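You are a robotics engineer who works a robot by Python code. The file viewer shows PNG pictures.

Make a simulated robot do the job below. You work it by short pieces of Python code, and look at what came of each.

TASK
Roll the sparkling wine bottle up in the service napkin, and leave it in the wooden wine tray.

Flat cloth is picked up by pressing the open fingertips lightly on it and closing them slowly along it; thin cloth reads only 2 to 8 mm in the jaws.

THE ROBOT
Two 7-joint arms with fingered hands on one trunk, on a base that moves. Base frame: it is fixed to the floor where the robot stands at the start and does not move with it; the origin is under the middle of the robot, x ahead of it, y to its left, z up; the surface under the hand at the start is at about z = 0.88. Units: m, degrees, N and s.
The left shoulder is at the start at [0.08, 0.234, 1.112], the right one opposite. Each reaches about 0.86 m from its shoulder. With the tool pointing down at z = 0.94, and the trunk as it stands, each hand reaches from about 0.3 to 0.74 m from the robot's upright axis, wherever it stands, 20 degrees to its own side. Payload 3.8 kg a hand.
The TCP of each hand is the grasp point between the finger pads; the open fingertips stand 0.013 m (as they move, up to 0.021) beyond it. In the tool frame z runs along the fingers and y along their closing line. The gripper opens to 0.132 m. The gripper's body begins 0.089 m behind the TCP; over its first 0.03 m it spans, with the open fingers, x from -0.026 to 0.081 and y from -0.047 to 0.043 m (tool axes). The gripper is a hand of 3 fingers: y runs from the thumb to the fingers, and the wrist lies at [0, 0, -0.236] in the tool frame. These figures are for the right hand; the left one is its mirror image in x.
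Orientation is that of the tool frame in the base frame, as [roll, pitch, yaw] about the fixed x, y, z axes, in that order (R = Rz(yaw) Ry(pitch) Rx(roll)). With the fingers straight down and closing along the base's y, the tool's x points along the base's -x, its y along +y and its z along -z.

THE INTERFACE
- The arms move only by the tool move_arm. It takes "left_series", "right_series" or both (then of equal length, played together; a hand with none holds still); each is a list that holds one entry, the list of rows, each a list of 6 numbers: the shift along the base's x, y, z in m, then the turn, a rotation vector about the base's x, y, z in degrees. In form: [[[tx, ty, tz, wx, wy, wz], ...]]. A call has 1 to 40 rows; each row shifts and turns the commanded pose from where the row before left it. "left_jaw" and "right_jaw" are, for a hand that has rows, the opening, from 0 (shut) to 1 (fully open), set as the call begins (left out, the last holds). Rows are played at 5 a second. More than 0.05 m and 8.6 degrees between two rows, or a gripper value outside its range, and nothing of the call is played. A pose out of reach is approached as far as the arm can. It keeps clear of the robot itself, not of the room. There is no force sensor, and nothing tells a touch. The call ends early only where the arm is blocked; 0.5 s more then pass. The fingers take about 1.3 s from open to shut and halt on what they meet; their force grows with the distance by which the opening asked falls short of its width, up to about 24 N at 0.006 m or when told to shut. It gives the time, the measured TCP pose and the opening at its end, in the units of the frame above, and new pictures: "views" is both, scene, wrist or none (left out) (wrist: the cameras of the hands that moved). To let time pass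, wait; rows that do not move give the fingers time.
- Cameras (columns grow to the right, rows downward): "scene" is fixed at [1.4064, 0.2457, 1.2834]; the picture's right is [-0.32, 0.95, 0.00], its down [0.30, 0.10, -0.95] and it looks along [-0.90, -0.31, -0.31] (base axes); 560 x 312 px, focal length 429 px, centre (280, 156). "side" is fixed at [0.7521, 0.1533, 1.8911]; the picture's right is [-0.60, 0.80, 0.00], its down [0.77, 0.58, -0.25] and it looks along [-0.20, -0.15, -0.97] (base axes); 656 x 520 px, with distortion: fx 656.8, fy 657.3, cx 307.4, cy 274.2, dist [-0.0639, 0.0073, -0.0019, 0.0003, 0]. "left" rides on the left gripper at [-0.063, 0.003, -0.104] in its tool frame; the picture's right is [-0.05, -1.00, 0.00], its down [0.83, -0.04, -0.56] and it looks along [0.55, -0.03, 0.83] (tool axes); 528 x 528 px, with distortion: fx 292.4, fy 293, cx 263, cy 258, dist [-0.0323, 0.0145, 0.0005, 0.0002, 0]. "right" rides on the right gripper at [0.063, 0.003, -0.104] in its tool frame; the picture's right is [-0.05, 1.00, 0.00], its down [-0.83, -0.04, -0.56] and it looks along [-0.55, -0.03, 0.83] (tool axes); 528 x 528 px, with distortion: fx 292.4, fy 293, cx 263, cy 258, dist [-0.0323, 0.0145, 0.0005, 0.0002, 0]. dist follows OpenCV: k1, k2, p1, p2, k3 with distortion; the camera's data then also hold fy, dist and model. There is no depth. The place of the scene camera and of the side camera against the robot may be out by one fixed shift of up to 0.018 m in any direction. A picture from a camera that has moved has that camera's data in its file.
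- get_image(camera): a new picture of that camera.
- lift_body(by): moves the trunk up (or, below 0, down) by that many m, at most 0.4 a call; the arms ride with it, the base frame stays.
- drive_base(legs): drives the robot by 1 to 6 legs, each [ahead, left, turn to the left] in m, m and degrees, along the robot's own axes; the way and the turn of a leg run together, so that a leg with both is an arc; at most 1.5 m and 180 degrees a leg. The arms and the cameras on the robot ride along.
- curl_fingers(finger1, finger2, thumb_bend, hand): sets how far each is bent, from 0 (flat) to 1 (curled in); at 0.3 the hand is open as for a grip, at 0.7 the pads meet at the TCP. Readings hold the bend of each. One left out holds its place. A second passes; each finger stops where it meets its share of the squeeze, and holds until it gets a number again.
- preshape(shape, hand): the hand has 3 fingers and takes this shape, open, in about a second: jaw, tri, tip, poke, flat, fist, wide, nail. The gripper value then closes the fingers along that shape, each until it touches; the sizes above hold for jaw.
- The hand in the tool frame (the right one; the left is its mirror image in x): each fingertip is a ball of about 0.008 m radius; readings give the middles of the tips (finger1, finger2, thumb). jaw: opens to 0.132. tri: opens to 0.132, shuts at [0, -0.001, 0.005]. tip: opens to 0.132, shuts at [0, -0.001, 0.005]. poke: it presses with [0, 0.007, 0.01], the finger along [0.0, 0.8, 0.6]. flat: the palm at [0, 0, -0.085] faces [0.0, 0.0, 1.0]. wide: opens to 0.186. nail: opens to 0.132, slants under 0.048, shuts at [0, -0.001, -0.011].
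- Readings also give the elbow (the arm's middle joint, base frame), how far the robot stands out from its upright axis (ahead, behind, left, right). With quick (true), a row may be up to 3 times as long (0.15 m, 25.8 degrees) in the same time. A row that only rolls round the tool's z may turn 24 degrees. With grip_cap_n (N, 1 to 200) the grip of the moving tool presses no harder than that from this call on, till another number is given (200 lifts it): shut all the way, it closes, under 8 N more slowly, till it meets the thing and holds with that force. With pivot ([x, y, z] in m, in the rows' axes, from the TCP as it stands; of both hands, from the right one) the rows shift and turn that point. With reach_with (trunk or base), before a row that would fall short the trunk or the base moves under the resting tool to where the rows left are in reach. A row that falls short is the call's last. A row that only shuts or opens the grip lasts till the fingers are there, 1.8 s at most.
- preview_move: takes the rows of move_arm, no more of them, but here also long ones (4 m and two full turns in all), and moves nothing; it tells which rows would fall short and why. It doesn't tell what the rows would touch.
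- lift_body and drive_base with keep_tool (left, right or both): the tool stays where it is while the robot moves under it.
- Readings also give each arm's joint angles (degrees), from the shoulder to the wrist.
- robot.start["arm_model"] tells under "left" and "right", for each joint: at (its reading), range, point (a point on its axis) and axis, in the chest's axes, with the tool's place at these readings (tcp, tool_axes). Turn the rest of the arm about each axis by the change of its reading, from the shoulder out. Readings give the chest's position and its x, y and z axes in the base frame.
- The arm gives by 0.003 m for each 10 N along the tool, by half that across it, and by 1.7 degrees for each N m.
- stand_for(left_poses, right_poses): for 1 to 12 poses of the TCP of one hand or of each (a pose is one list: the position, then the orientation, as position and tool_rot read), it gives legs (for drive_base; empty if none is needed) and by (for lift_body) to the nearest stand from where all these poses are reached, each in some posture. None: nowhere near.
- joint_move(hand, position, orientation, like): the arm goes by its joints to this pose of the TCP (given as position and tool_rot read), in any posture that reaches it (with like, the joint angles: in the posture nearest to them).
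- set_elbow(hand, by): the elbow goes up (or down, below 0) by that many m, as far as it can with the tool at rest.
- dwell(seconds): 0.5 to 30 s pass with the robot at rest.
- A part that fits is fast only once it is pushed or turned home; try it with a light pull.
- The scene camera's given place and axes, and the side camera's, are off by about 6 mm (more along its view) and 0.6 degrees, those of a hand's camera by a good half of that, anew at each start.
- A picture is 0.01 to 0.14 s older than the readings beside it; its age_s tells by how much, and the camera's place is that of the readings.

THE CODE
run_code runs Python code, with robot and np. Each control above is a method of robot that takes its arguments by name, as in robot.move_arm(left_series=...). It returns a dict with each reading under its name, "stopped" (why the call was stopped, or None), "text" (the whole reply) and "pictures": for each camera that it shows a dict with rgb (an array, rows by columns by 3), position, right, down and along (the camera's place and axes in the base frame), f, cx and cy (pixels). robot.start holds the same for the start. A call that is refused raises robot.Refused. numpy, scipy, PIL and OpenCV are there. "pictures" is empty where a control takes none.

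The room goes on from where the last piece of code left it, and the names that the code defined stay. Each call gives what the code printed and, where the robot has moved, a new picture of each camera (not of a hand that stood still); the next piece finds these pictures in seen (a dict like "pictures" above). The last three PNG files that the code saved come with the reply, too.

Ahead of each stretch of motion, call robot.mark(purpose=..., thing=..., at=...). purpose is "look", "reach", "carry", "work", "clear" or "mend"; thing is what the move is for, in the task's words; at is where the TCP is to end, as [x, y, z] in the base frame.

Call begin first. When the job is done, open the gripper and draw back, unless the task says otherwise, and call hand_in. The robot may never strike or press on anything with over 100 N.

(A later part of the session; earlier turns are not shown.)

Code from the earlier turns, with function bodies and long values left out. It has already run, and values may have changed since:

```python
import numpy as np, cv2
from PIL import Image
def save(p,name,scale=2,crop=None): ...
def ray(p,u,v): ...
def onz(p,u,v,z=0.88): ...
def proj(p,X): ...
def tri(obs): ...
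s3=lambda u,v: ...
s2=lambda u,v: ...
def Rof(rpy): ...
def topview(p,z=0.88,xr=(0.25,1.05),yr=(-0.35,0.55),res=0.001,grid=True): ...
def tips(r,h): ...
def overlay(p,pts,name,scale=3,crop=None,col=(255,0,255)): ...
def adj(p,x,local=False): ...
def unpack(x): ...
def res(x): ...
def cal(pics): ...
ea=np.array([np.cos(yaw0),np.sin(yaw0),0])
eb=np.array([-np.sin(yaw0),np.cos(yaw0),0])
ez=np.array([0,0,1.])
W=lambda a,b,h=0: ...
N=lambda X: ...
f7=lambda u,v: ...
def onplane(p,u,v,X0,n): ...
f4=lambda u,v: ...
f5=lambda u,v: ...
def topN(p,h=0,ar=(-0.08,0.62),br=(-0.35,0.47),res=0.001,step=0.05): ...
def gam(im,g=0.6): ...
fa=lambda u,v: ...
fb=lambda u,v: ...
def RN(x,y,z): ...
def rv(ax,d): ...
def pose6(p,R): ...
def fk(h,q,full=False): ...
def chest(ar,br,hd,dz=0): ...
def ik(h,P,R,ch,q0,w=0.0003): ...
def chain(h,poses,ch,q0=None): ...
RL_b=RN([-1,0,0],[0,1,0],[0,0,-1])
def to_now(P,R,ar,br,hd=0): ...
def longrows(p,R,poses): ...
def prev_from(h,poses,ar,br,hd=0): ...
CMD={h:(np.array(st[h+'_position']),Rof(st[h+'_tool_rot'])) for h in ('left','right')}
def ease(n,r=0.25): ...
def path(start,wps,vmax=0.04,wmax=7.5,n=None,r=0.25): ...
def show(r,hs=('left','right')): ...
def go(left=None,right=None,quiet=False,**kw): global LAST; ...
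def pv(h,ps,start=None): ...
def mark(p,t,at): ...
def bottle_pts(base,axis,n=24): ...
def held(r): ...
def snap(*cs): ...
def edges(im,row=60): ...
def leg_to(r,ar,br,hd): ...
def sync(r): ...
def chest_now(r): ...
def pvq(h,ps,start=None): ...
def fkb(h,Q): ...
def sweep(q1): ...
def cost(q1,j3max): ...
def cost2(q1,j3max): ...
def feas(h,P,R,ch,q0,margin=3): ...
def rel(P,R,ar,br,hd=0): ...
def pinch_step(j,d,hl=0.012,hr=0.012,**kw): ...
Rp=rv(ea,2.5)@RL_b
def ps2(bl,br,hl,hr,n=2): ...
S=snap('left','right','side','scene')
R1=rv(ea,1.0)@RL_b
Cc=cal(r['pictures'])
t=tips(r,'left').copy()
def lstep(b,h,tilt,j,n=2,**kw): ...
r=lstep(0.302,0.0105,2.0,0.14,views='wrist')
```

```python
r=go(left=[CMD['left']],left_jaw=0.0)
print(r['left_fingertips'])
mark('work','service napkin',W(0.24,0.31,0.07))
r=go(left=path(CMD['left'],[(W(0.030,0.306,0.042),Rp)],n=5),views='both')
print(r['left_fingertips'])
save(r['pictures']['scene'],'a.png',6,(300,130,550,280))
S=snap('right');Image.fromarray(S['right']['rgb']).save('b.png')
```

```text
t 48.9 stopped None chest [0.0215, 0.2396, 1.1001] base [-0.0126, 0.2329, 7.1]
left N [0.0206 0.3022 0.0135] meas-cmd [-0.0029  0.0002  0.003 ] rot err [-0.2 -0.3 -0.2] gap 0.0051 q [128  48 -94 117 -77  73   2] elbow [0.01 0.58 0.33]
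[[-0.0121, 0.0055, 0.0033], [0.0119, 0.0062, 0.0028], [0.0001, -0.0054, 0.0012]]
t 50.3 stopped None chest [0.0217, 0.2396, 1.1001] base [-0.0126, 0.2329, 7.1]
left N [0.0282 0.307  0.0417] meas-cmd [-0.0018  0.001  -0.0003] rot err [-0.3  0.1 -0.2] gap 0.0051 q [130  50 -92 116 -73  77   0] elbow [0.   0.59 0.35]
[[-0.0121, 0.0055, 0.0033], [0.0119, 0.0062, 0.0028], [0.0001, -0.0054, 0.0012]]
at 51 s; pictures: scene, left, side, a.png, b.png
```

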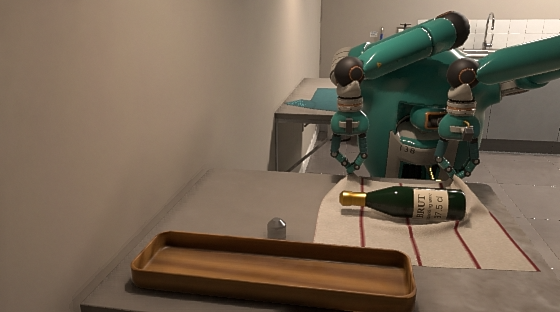

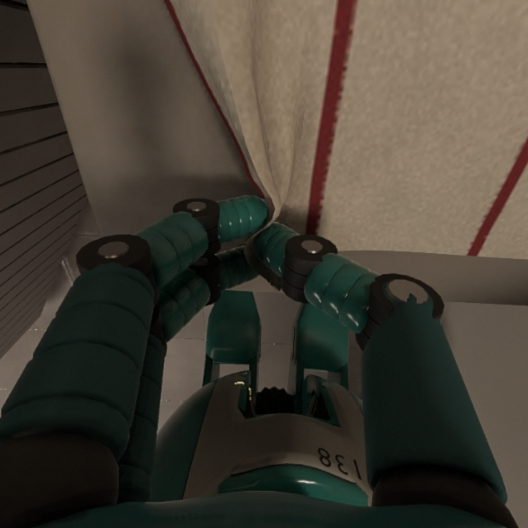

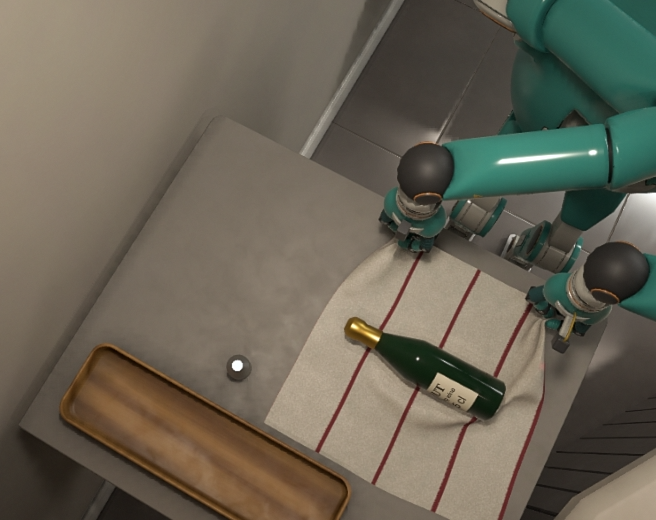

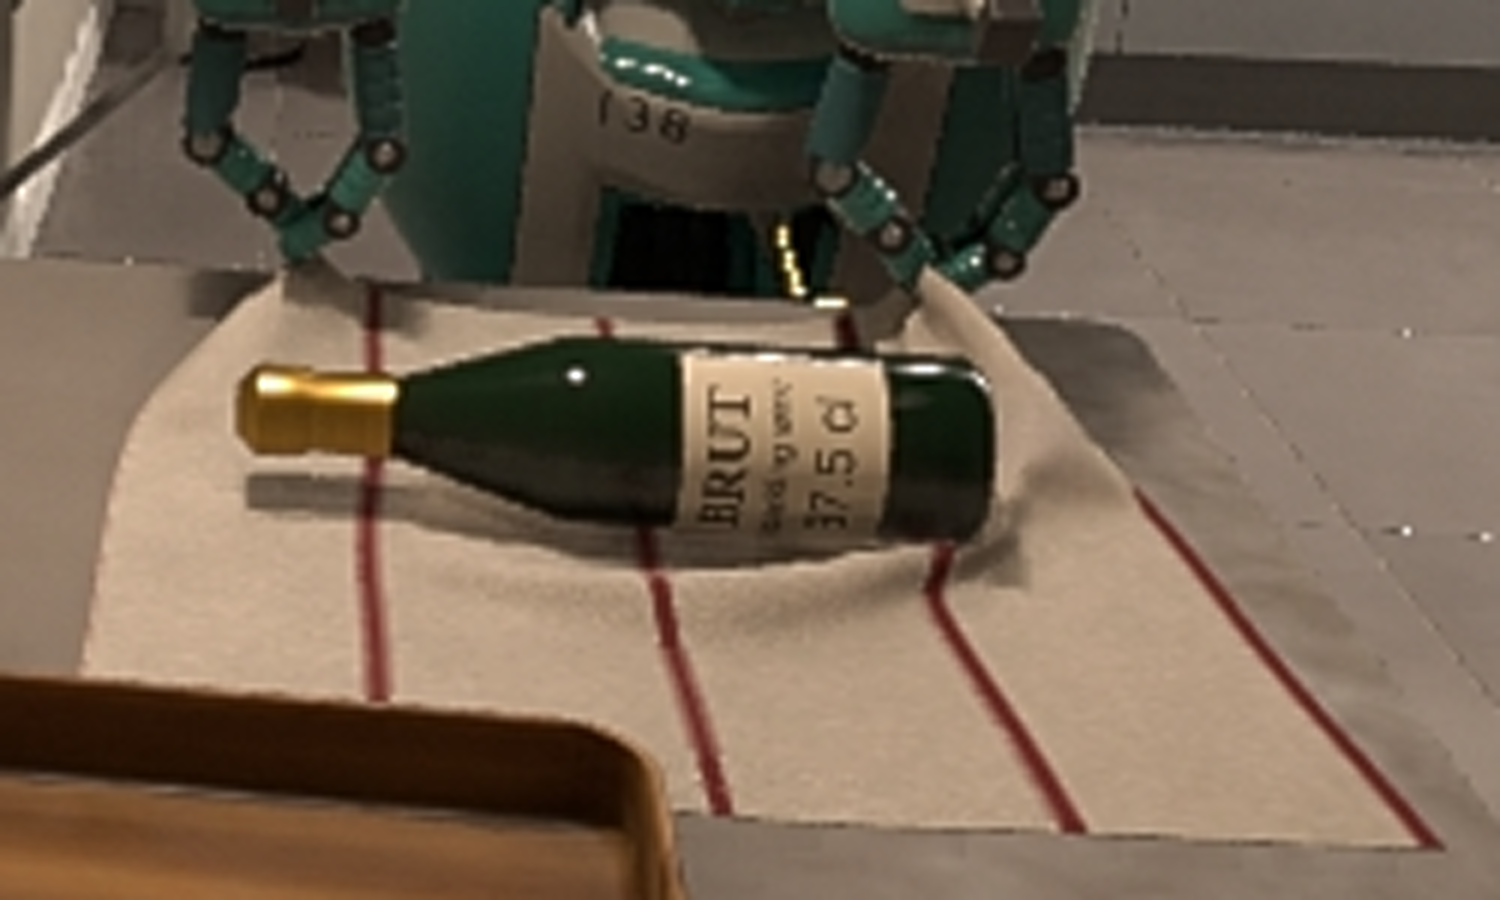

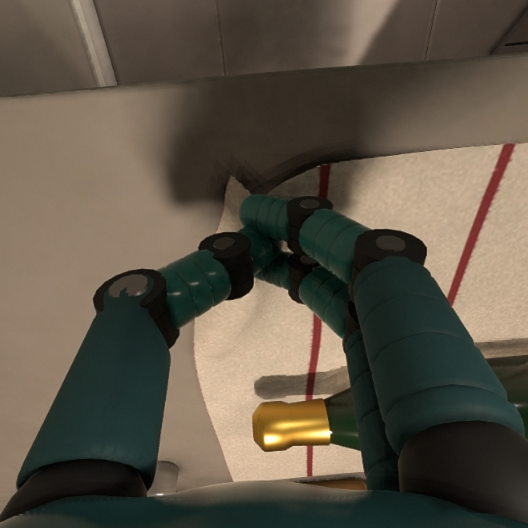

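```python
r=go(left=path(CMD['left'],[(W(0.055,0.311,0.076),Rp)],n=5),right=path(CMD['right'],[(W(0.052,0.055,0.076),Rp)],n=5),views='both')
print(r['right_fingertips'])
save(r['pictures']['scene'],'a.png',6,(300,130,550,280))
```

```text
t 52.7 stopped None chest [0.0199, 0.239, 1.0998] base [-0.0126, 0.2329, 7.1]
left N [0.0534 0.3112 0.0772] meas-cmd [-0.0016  0.0002  0.0012] rot err [-0.3  0.1 -0.1] gap 0.0051 q [133  52 -91 110 -69  80  -7] elbow [-0.01  0.59  0.36]
right N [0.0531 0.0556 0.0755] meas-cmd [ 0.0011  0.0006 -0.0005] rot err [ 0.1  0.1 -0.1] gap 0.0002 q [161 -21 135 120  72  80  32] elbow [-0.12  0.28  0.36]
[[0.0127, 0.0001, 0.0024], [-0.0122, 0.0, 0.0024], [0.0, 0.0005, -0.0002]]
at 53 s; pictures: scene, right, left, side, a.png
```

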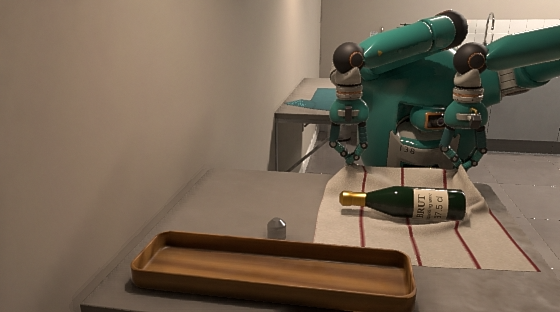

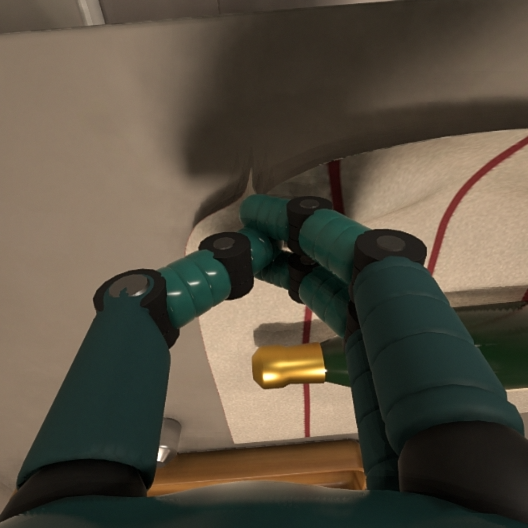

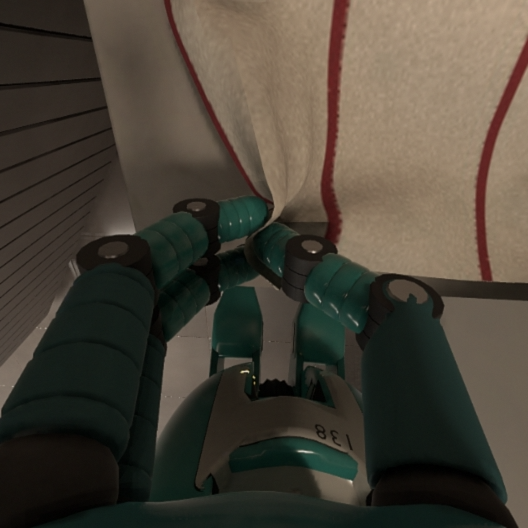

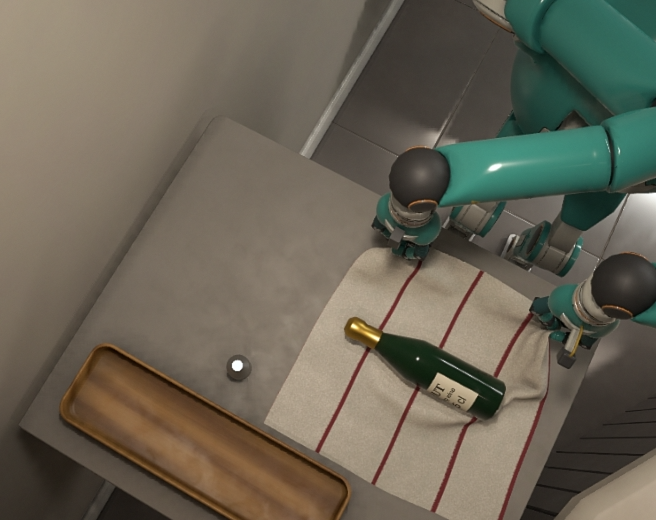

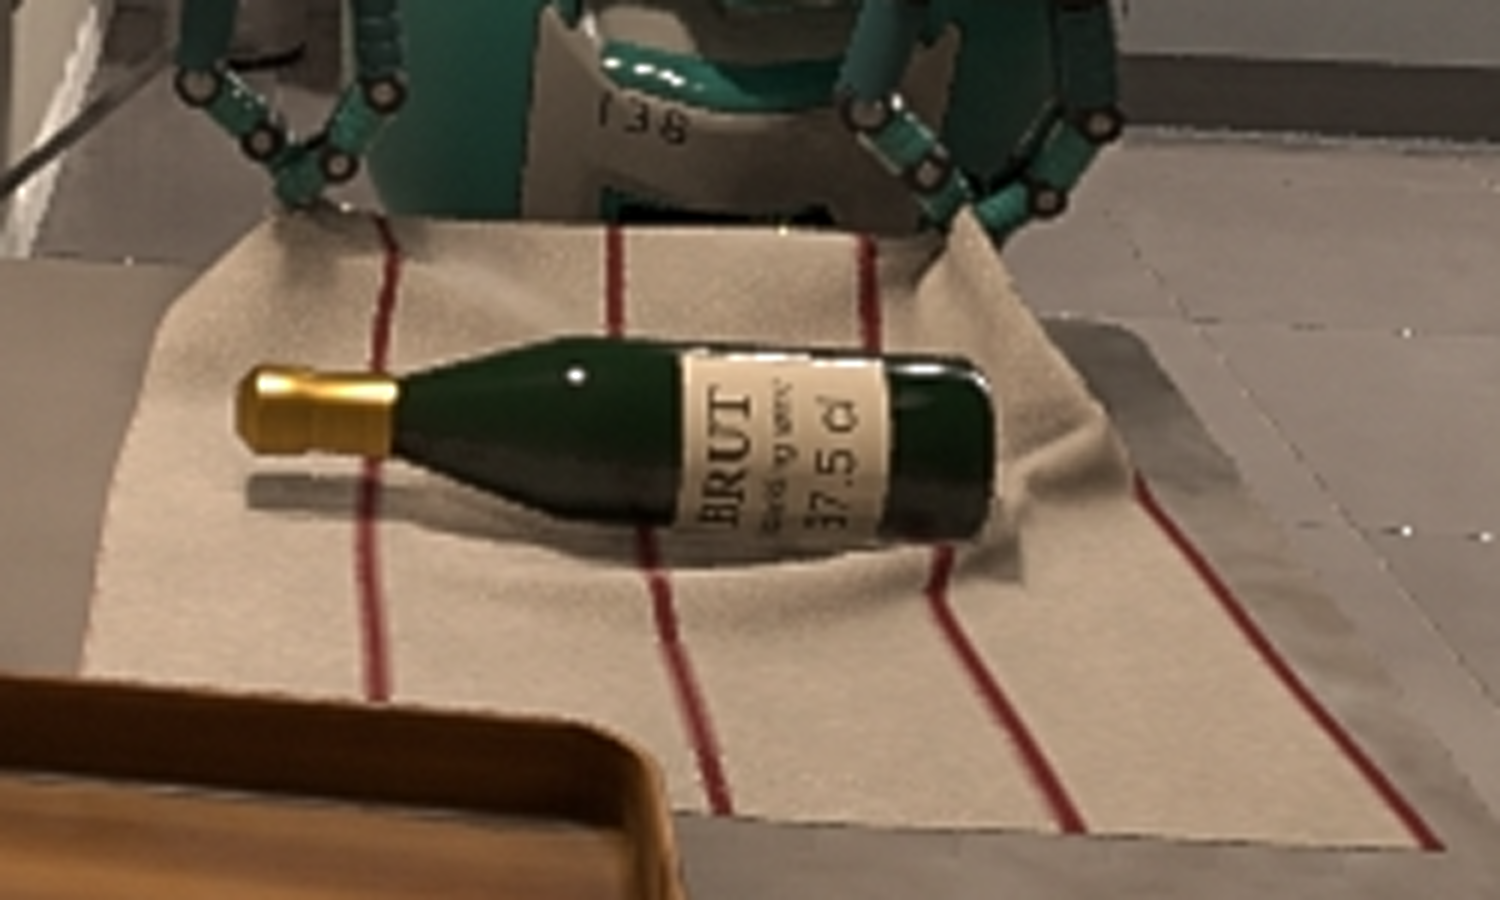

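```python
arc=[(0.10,0.118),(0.155,0.134),(0.20,0.122),(0.225,0.098)]
pl=path(CMD['left'],[(W(a+0.001,0.312,h),Rp) for a,h in arc],n=16)
pr=path(CMD['right'],[(W(a-0.001,0.054,h),Rp) for a,h in arc],n=16)
r=go(left=pl,right=pr,views='both')
save(r['pictures']['scene'],'a.png',6,(300,130,550,280))
```

```text
t 56.1 stopped None chest [0.0199, 0.239, 1.0999] base [-0.0126, 0.2329, 7.1]
left N [0.2251 0.3127 0.0966] meas-cmd [-0.0009  0.0007 -0.0014] rot err [-0.1  0.1 -0.3] gap 0.0051 q [129  38 -90  63 -70  91 -38] elbow [0.02 0.52 0.33]
right N [0.2245 0.0563 0.0967] meas-cmd [ 0.0005  0.0023 -0.0013] rot err [ 0.1 -0.1 -0.1] gap 0.0002 q [144  -4 126  75  71  88  54] elbow [-0.04  0.2   0.34]
at 56 s; pictures: scene, right, left, side, a.png
```

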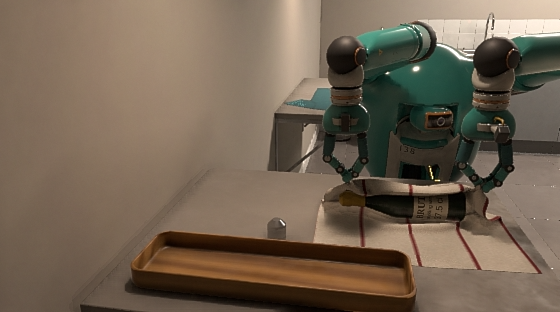

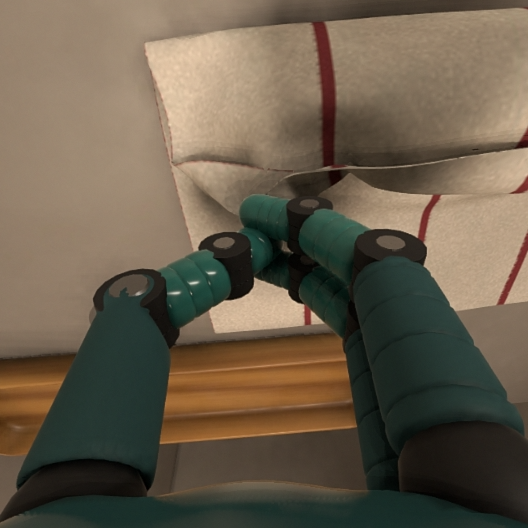

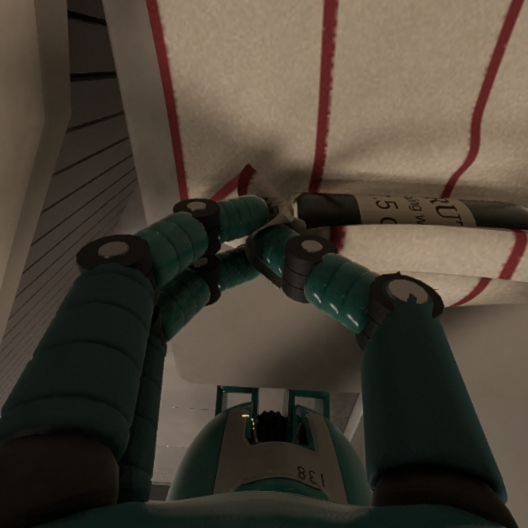

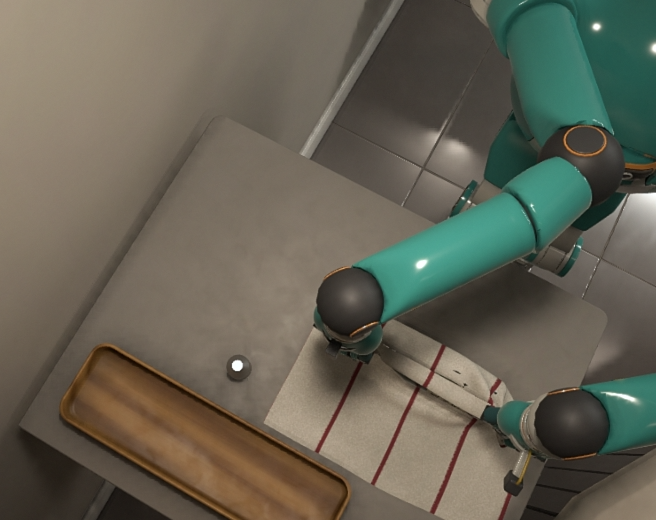

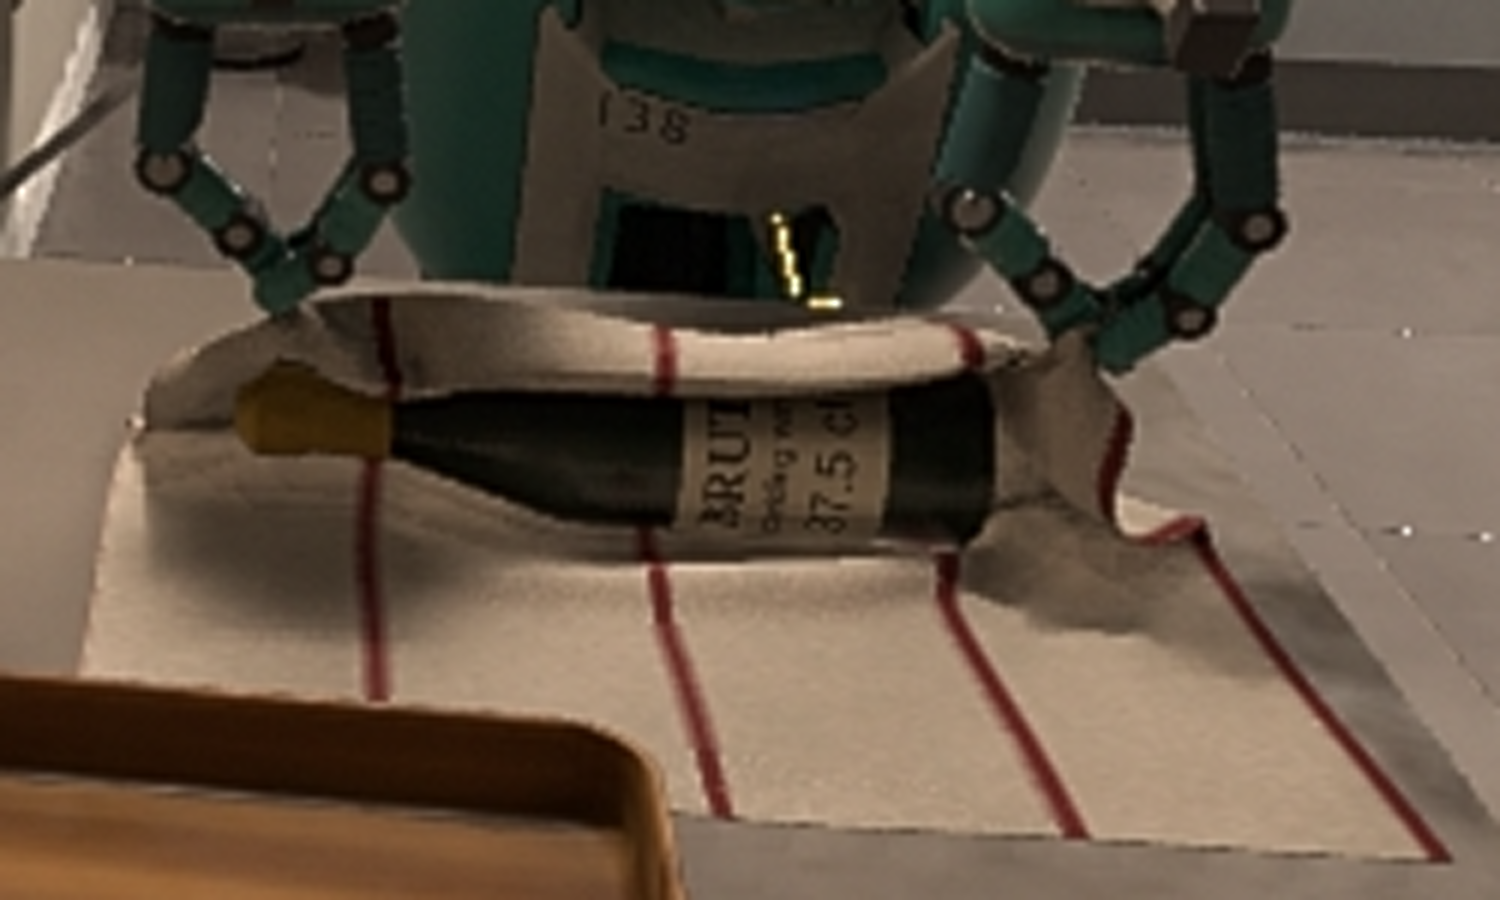

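```python
Cc=cal(seen)
Image.fromarray(topN(Cc['side'],0.06,ar=(0.05,0.42),br=(-0.05,0.42),res=0.0004)).save('a.png')
save(gam(seen['left']['rgb'],0.6),'b.png',3,(130,100,528,360))
save(gam(seen['right']['rgb'],0.7),'c.png',3,(120,0,528,340))
g6=lambda u,v:(300+(u+.5)/6-.5,130+(v+.5)/6-.5)
print('stripe2 edge',N(tri([(Cc['scene'],*g6(663,328)),(Cc['side'],433,372)])[0]),'stripe2 fold',N(tri([(Cc['scene'],*g6(665,385)),(Cc['side'],424,388)])[0]))
```

```text
stripe2 edge [0.1986 0.1844 0.0763] stripe2 fold [0.2234 0.1841 0.066 ]
at 56 s; pictures: a.png, b.png, c.png
```

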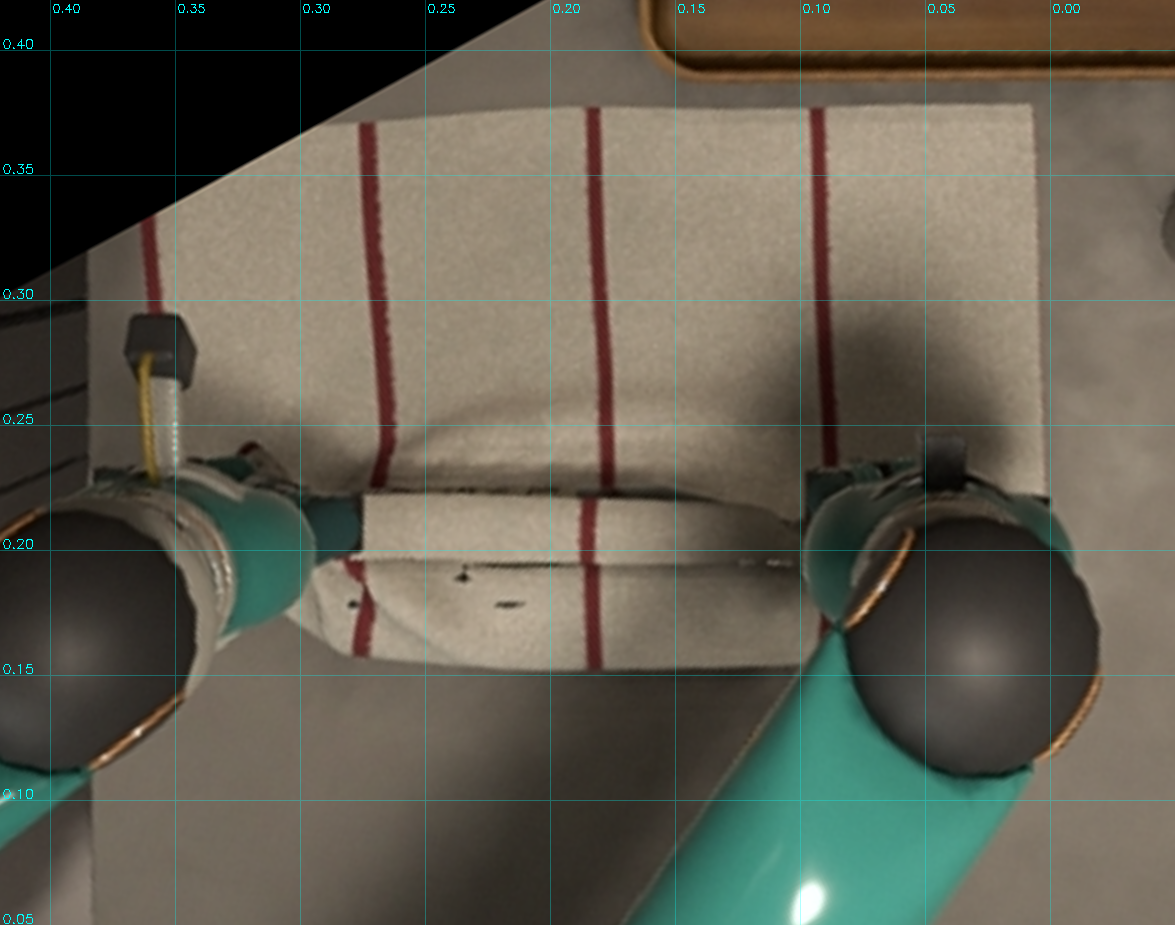

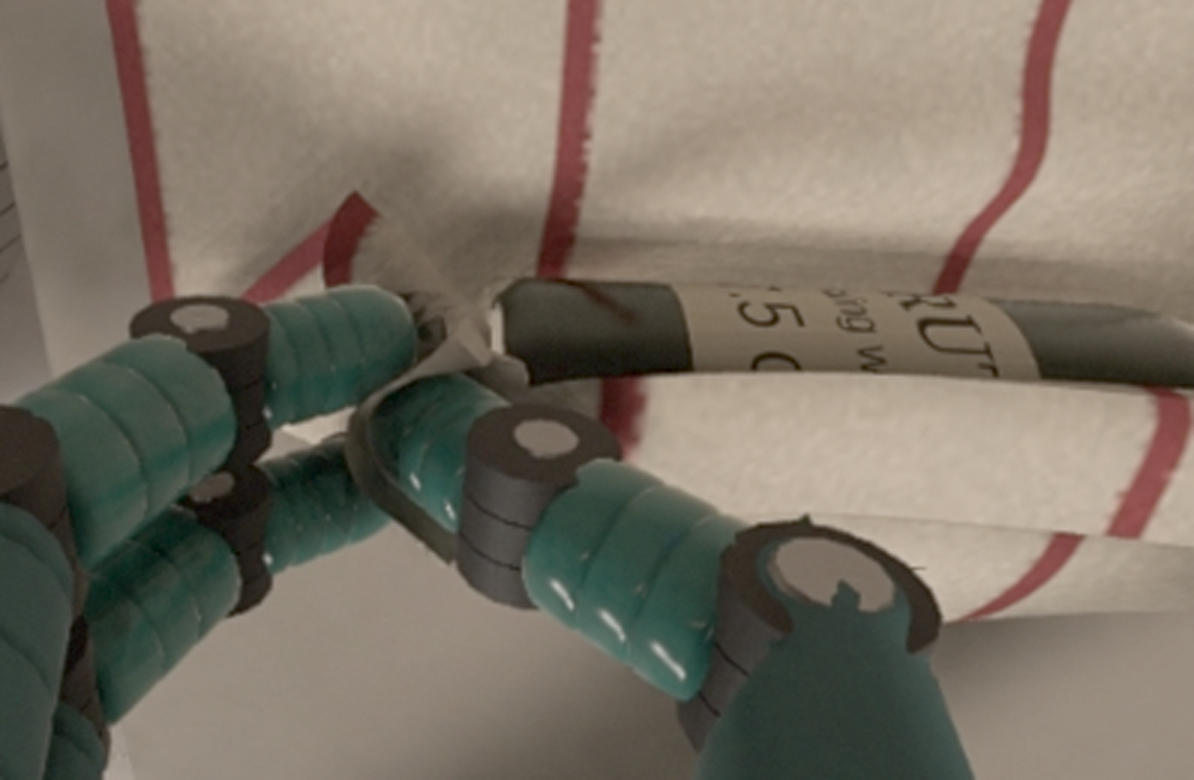

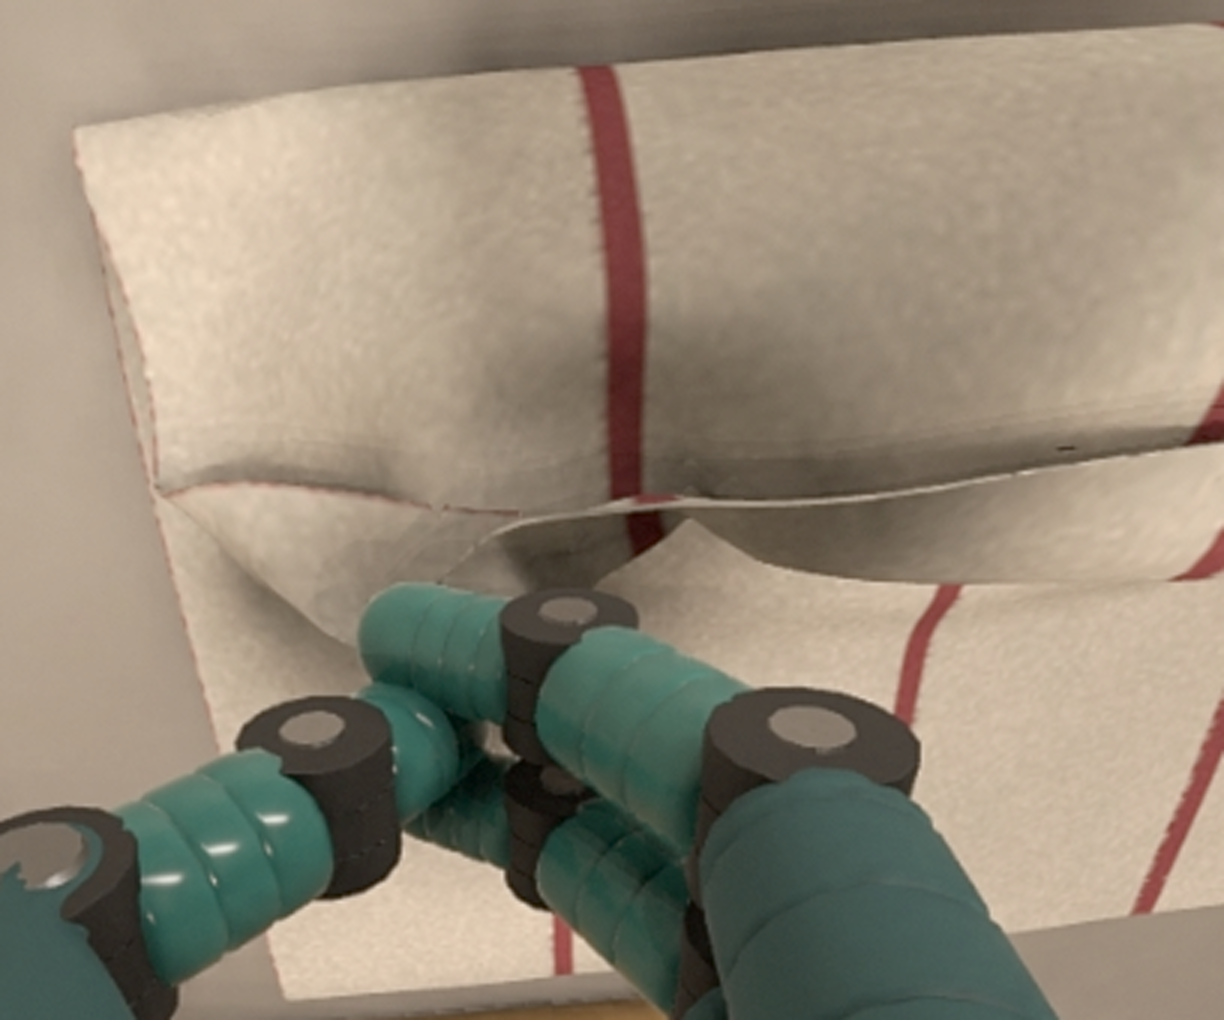

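```python
RLe=rv(eb,12)@rv(ez,60)@Rp;RRe=rv(eb,12)@Rp
pl=path(CMD['left'],[(W(0.243,0.314,0.086),rv(eb,6)@rv(ez,35)@Rp),(W(0.253,0.316,0.064),RLe)],n=11)
pr=path(CMD['right'],[(W(0.25,0.054,0.086),rv(eb,6)@Rp),(W(0.264,0.054,0.062),RRe)],n=11)
rr=robot.preview_move(left_series=[longrows(*CMD['left'],pl)],right_series=[longrows(*CMD['right'],pr)]);print(rr['text'])
if 'every row' in rr['text']:
    r=go(left=pl,right=pr,views='both')
    save(r['pictures']['scene'],'a.png',6,(300,130,550,280))
    S=snap('side');Image.fromarray(topN(S['side'],0.05,ar=(0.05,0.42),br=(-0.05,0.42),res=0.0004)).save('b.png')
```

```text
left hand would fall short: row 10 (row 10: the arm is stretched; short by 0.006 m and 4.0 degrees; no clear posture reaches the last pose from here; it does with the base 0.1 m ahead and 0.0 to the left; it does with the tool turned by [-6.0, -14.0, 2.0] degrees about the base axes; with reach_with the robot looks for a place from which the rows are in reach)
left fingertips at the last pose, as now bent (base frame): [[0.597, 0.38, 0.941], [0.587, 0.358, 0.944], [0.602, 0.365, 0.942]]
right fingertips at the last pose, as now bent (base frame): [[0.634, 0.109, 0.942], [0.657, 0.112, 0.937], [0.646, 0.111, 0.941]]
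at 59 s; pictures: scene, side
```

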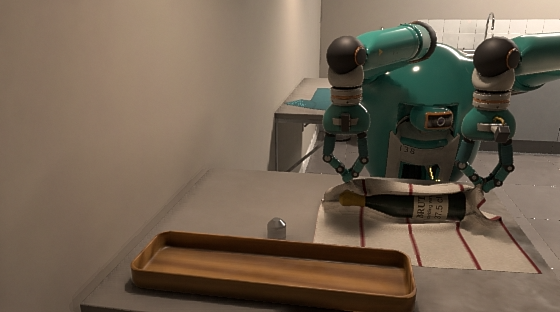

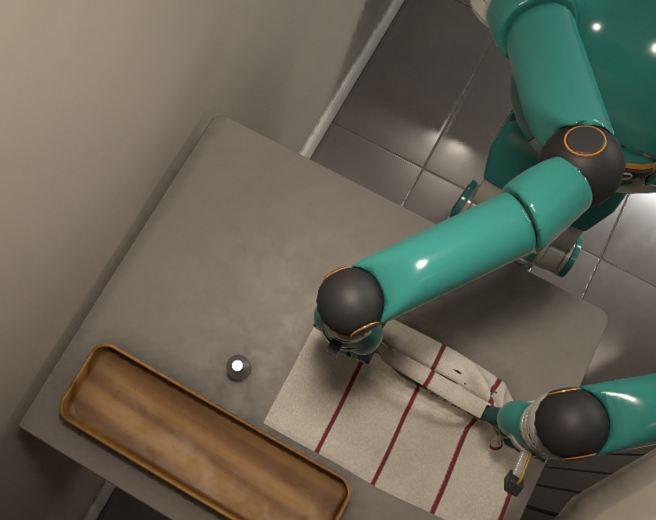

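```python
RLe=rv(eb,3)@rv(ez,65)@RL_b;RRe=rv(eb,8)@Rp
pl=path(CMD['left'],[(W(0.243,0.314,0.086),rv(eb,1)@rv(ez,38)@RL_b),(W(0.253,0.316,0.064),RLe)],n=11)
pr=path(CMD['right'],[(W(0.25,0.054,0.086),rv(eb,4)@Rp),(W(0.264,0.054,0.062),RRe)],n=11)
rr=robot.preview_move(left_series=[longrows(*CMD['left'],pl)],right_series=[longrows(*CMD['right'],pr)]);print(rr['text'])
if 'every row' in rr['text']:
    r=go(left=pl,right=pr,views='both')
    save(r['pictures']['scene'],'a.png',6,(300,130,550,280))
    S=snap('side');Image.fromarray(topN(S['side'],0.05,ar=(0.05,0.42),br=(-0.05,0.42),res=0.0004)).save('b.png')
```

```text
every row is in reach
left fingertips at the last pose, as now bent (base frame): [[0.597, 0.38, 0.941], [0.589, 0.358, 0.941], [0.603, 0.366, 0.942]]
right fingertips at the last pose, as now bent (base frame): [[0.634, 0.109, 0.941], [0.657, 0.112, 0.938], [0.646, 0.111, 0.942]]
t 61.4 stopped None chest [0.0197, 0.239, 1.1] base [-0.0126, 0.2329, 7.1]
left N [0.2518 0.3162 0.0648] meas-cmd [-0.0012  0.0002  0.0008] rot err [-0. -0. -0.] gap 0.0051 q [127  33 -97  50 -64  88  17] elbow [0.03 0.5  0.31]
right N [0.2644 0.0553 0.0625] meas-cmd [0.0004 0.0013 0.0005] rot err [-0.1  0.1  0.1] gap 0.0002 q [132   6 126  45  69  96  69] elbow [0.01 0.13 0.3 ]
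at 61 s; pictures: scene, right, left, side, a.png, b.png
```

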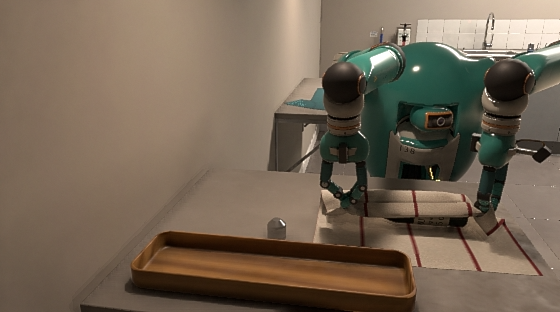

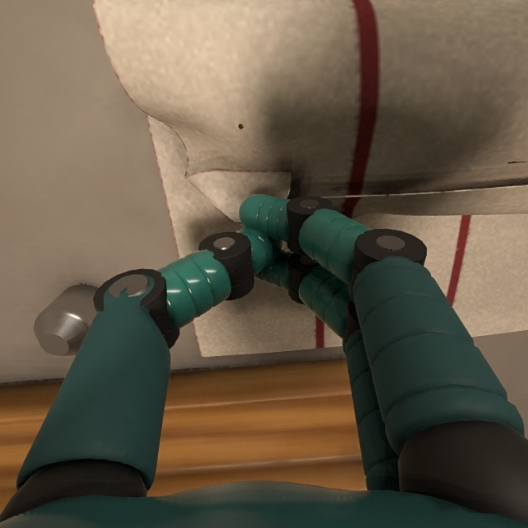

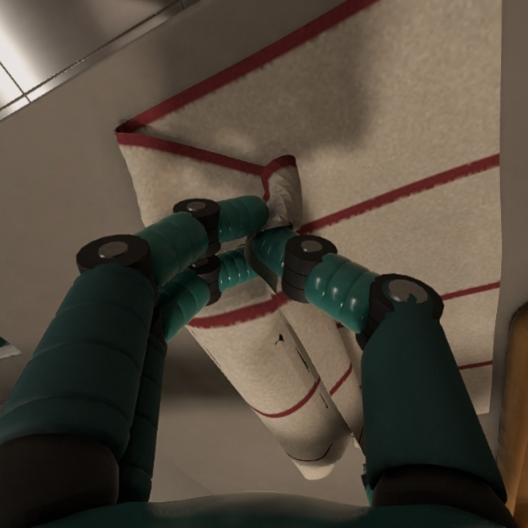

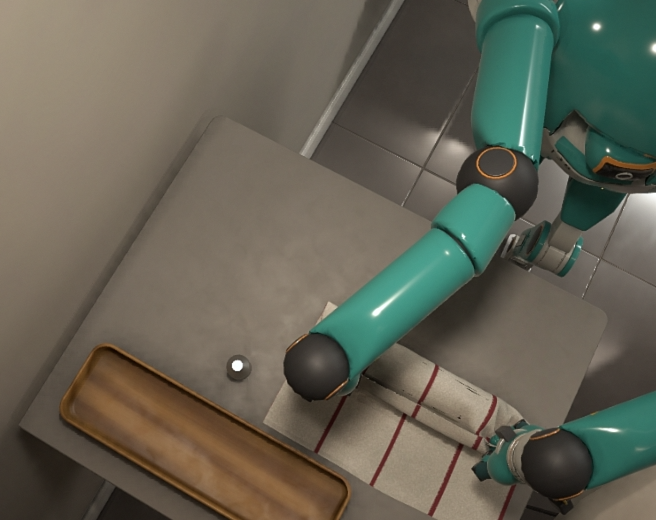

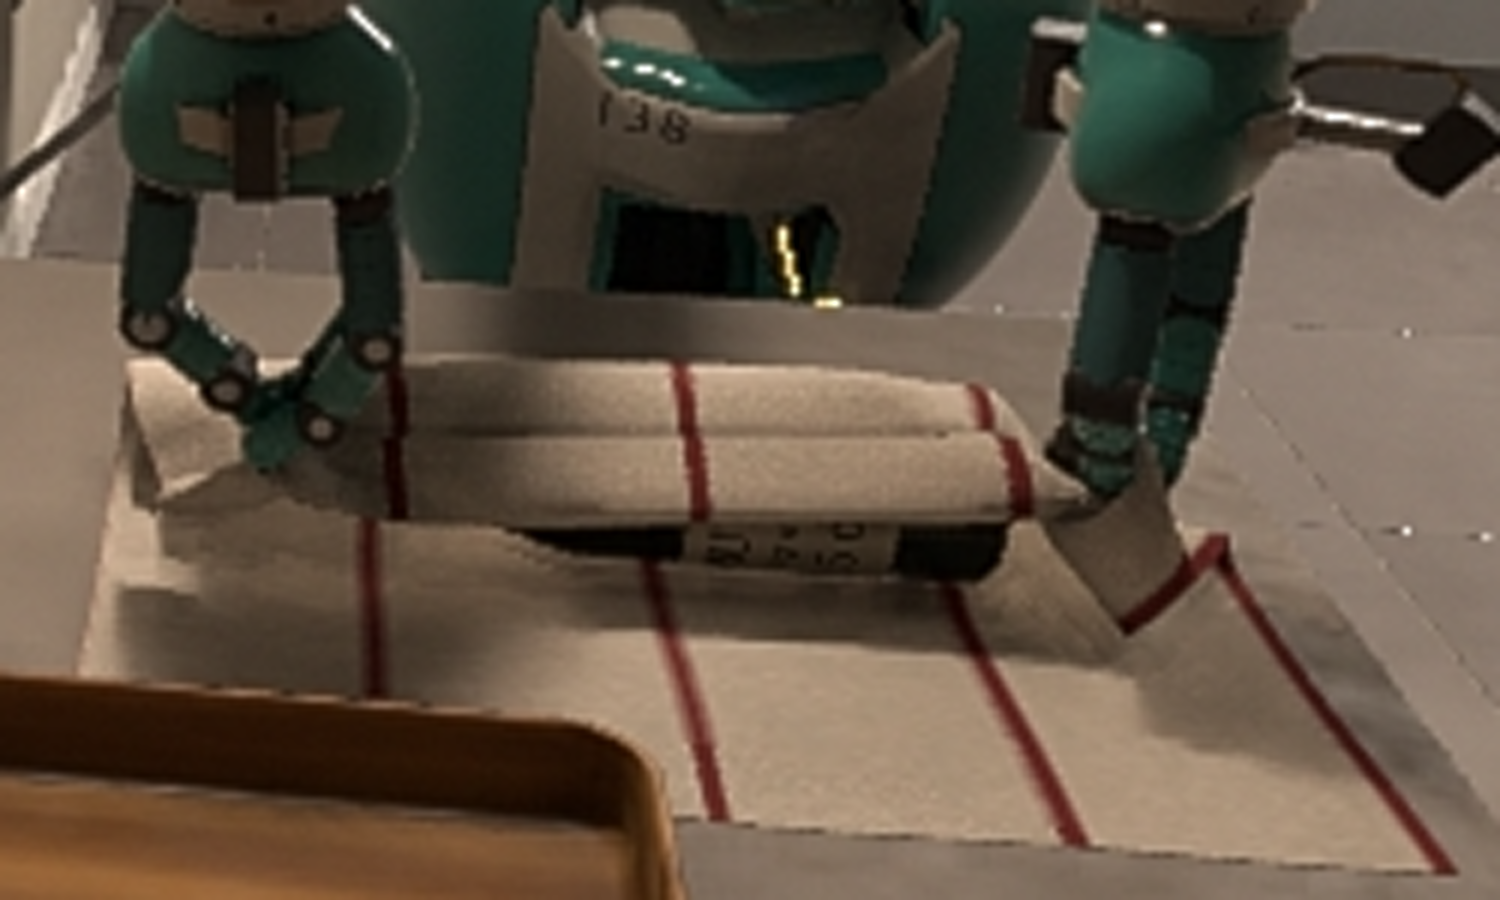

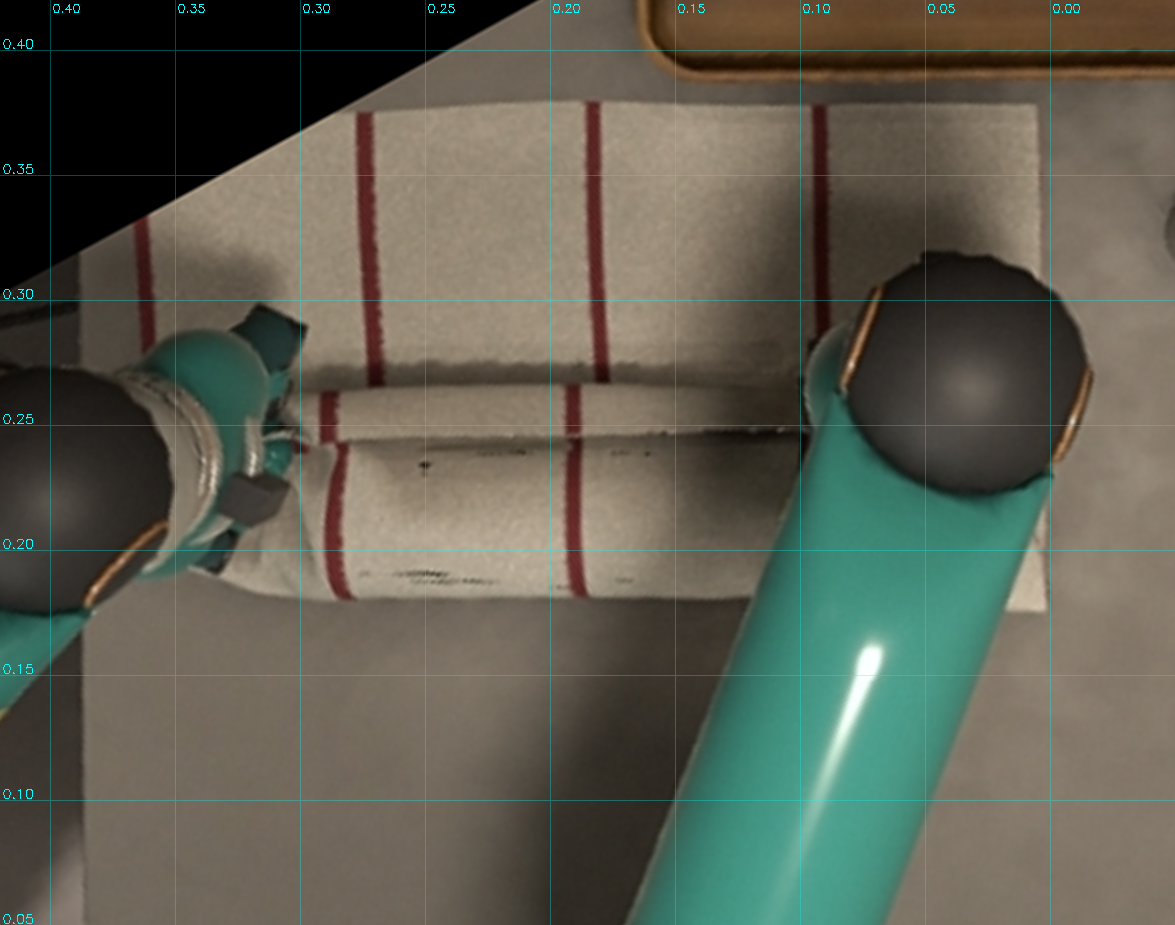

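```python
mark('clear','service napkin',W(0.255,0.33,0.10))
pl=path(CMD['left'],[(W(0.256,0.322,0.068),RLe)],n=3)
pr=path(CMD['right'],[(W(0.266,0.05,0.066),RRe)],n=3)
r=go(left=pl,right=pr,left_jaw=0.25,right_jaw=0.25,views='both')
save(r['pictures']['scene'],'a.png',6,(300,130,550,280))
S=snap('side');Image.fromarray(topN(S['side'],0.04,ar=(0.05,0.42),br=(-0.05,0.42),res=0.0004)).save('b.png')
```

```text
t 62.5 stopped None chest [0.0198, 0.239, 1.0999] base [-0.0126, 0.2329, 7.1]
left N [0.2542 0.3218 0.0668] meas-cmd [-0.0018 -0.0002 -0.0012] rot err [-0.1 -0.1  0.1] gap 0.0324 q [127  33 -97  50 -64  88  16] elbow [0.03 0.5  0.31]
right N [0.2655 0.051  0.0655] meas-cmd [-0.0005  0.001  -0.0005] rot err [-0.1  0.1  0.1] gap 0.0319 q [132   7 125  44  69  96  69] elbow [0.01 0.12 0.3 ]
at 63 s; pictures: scene, right, left, side, a.png, b.png
```

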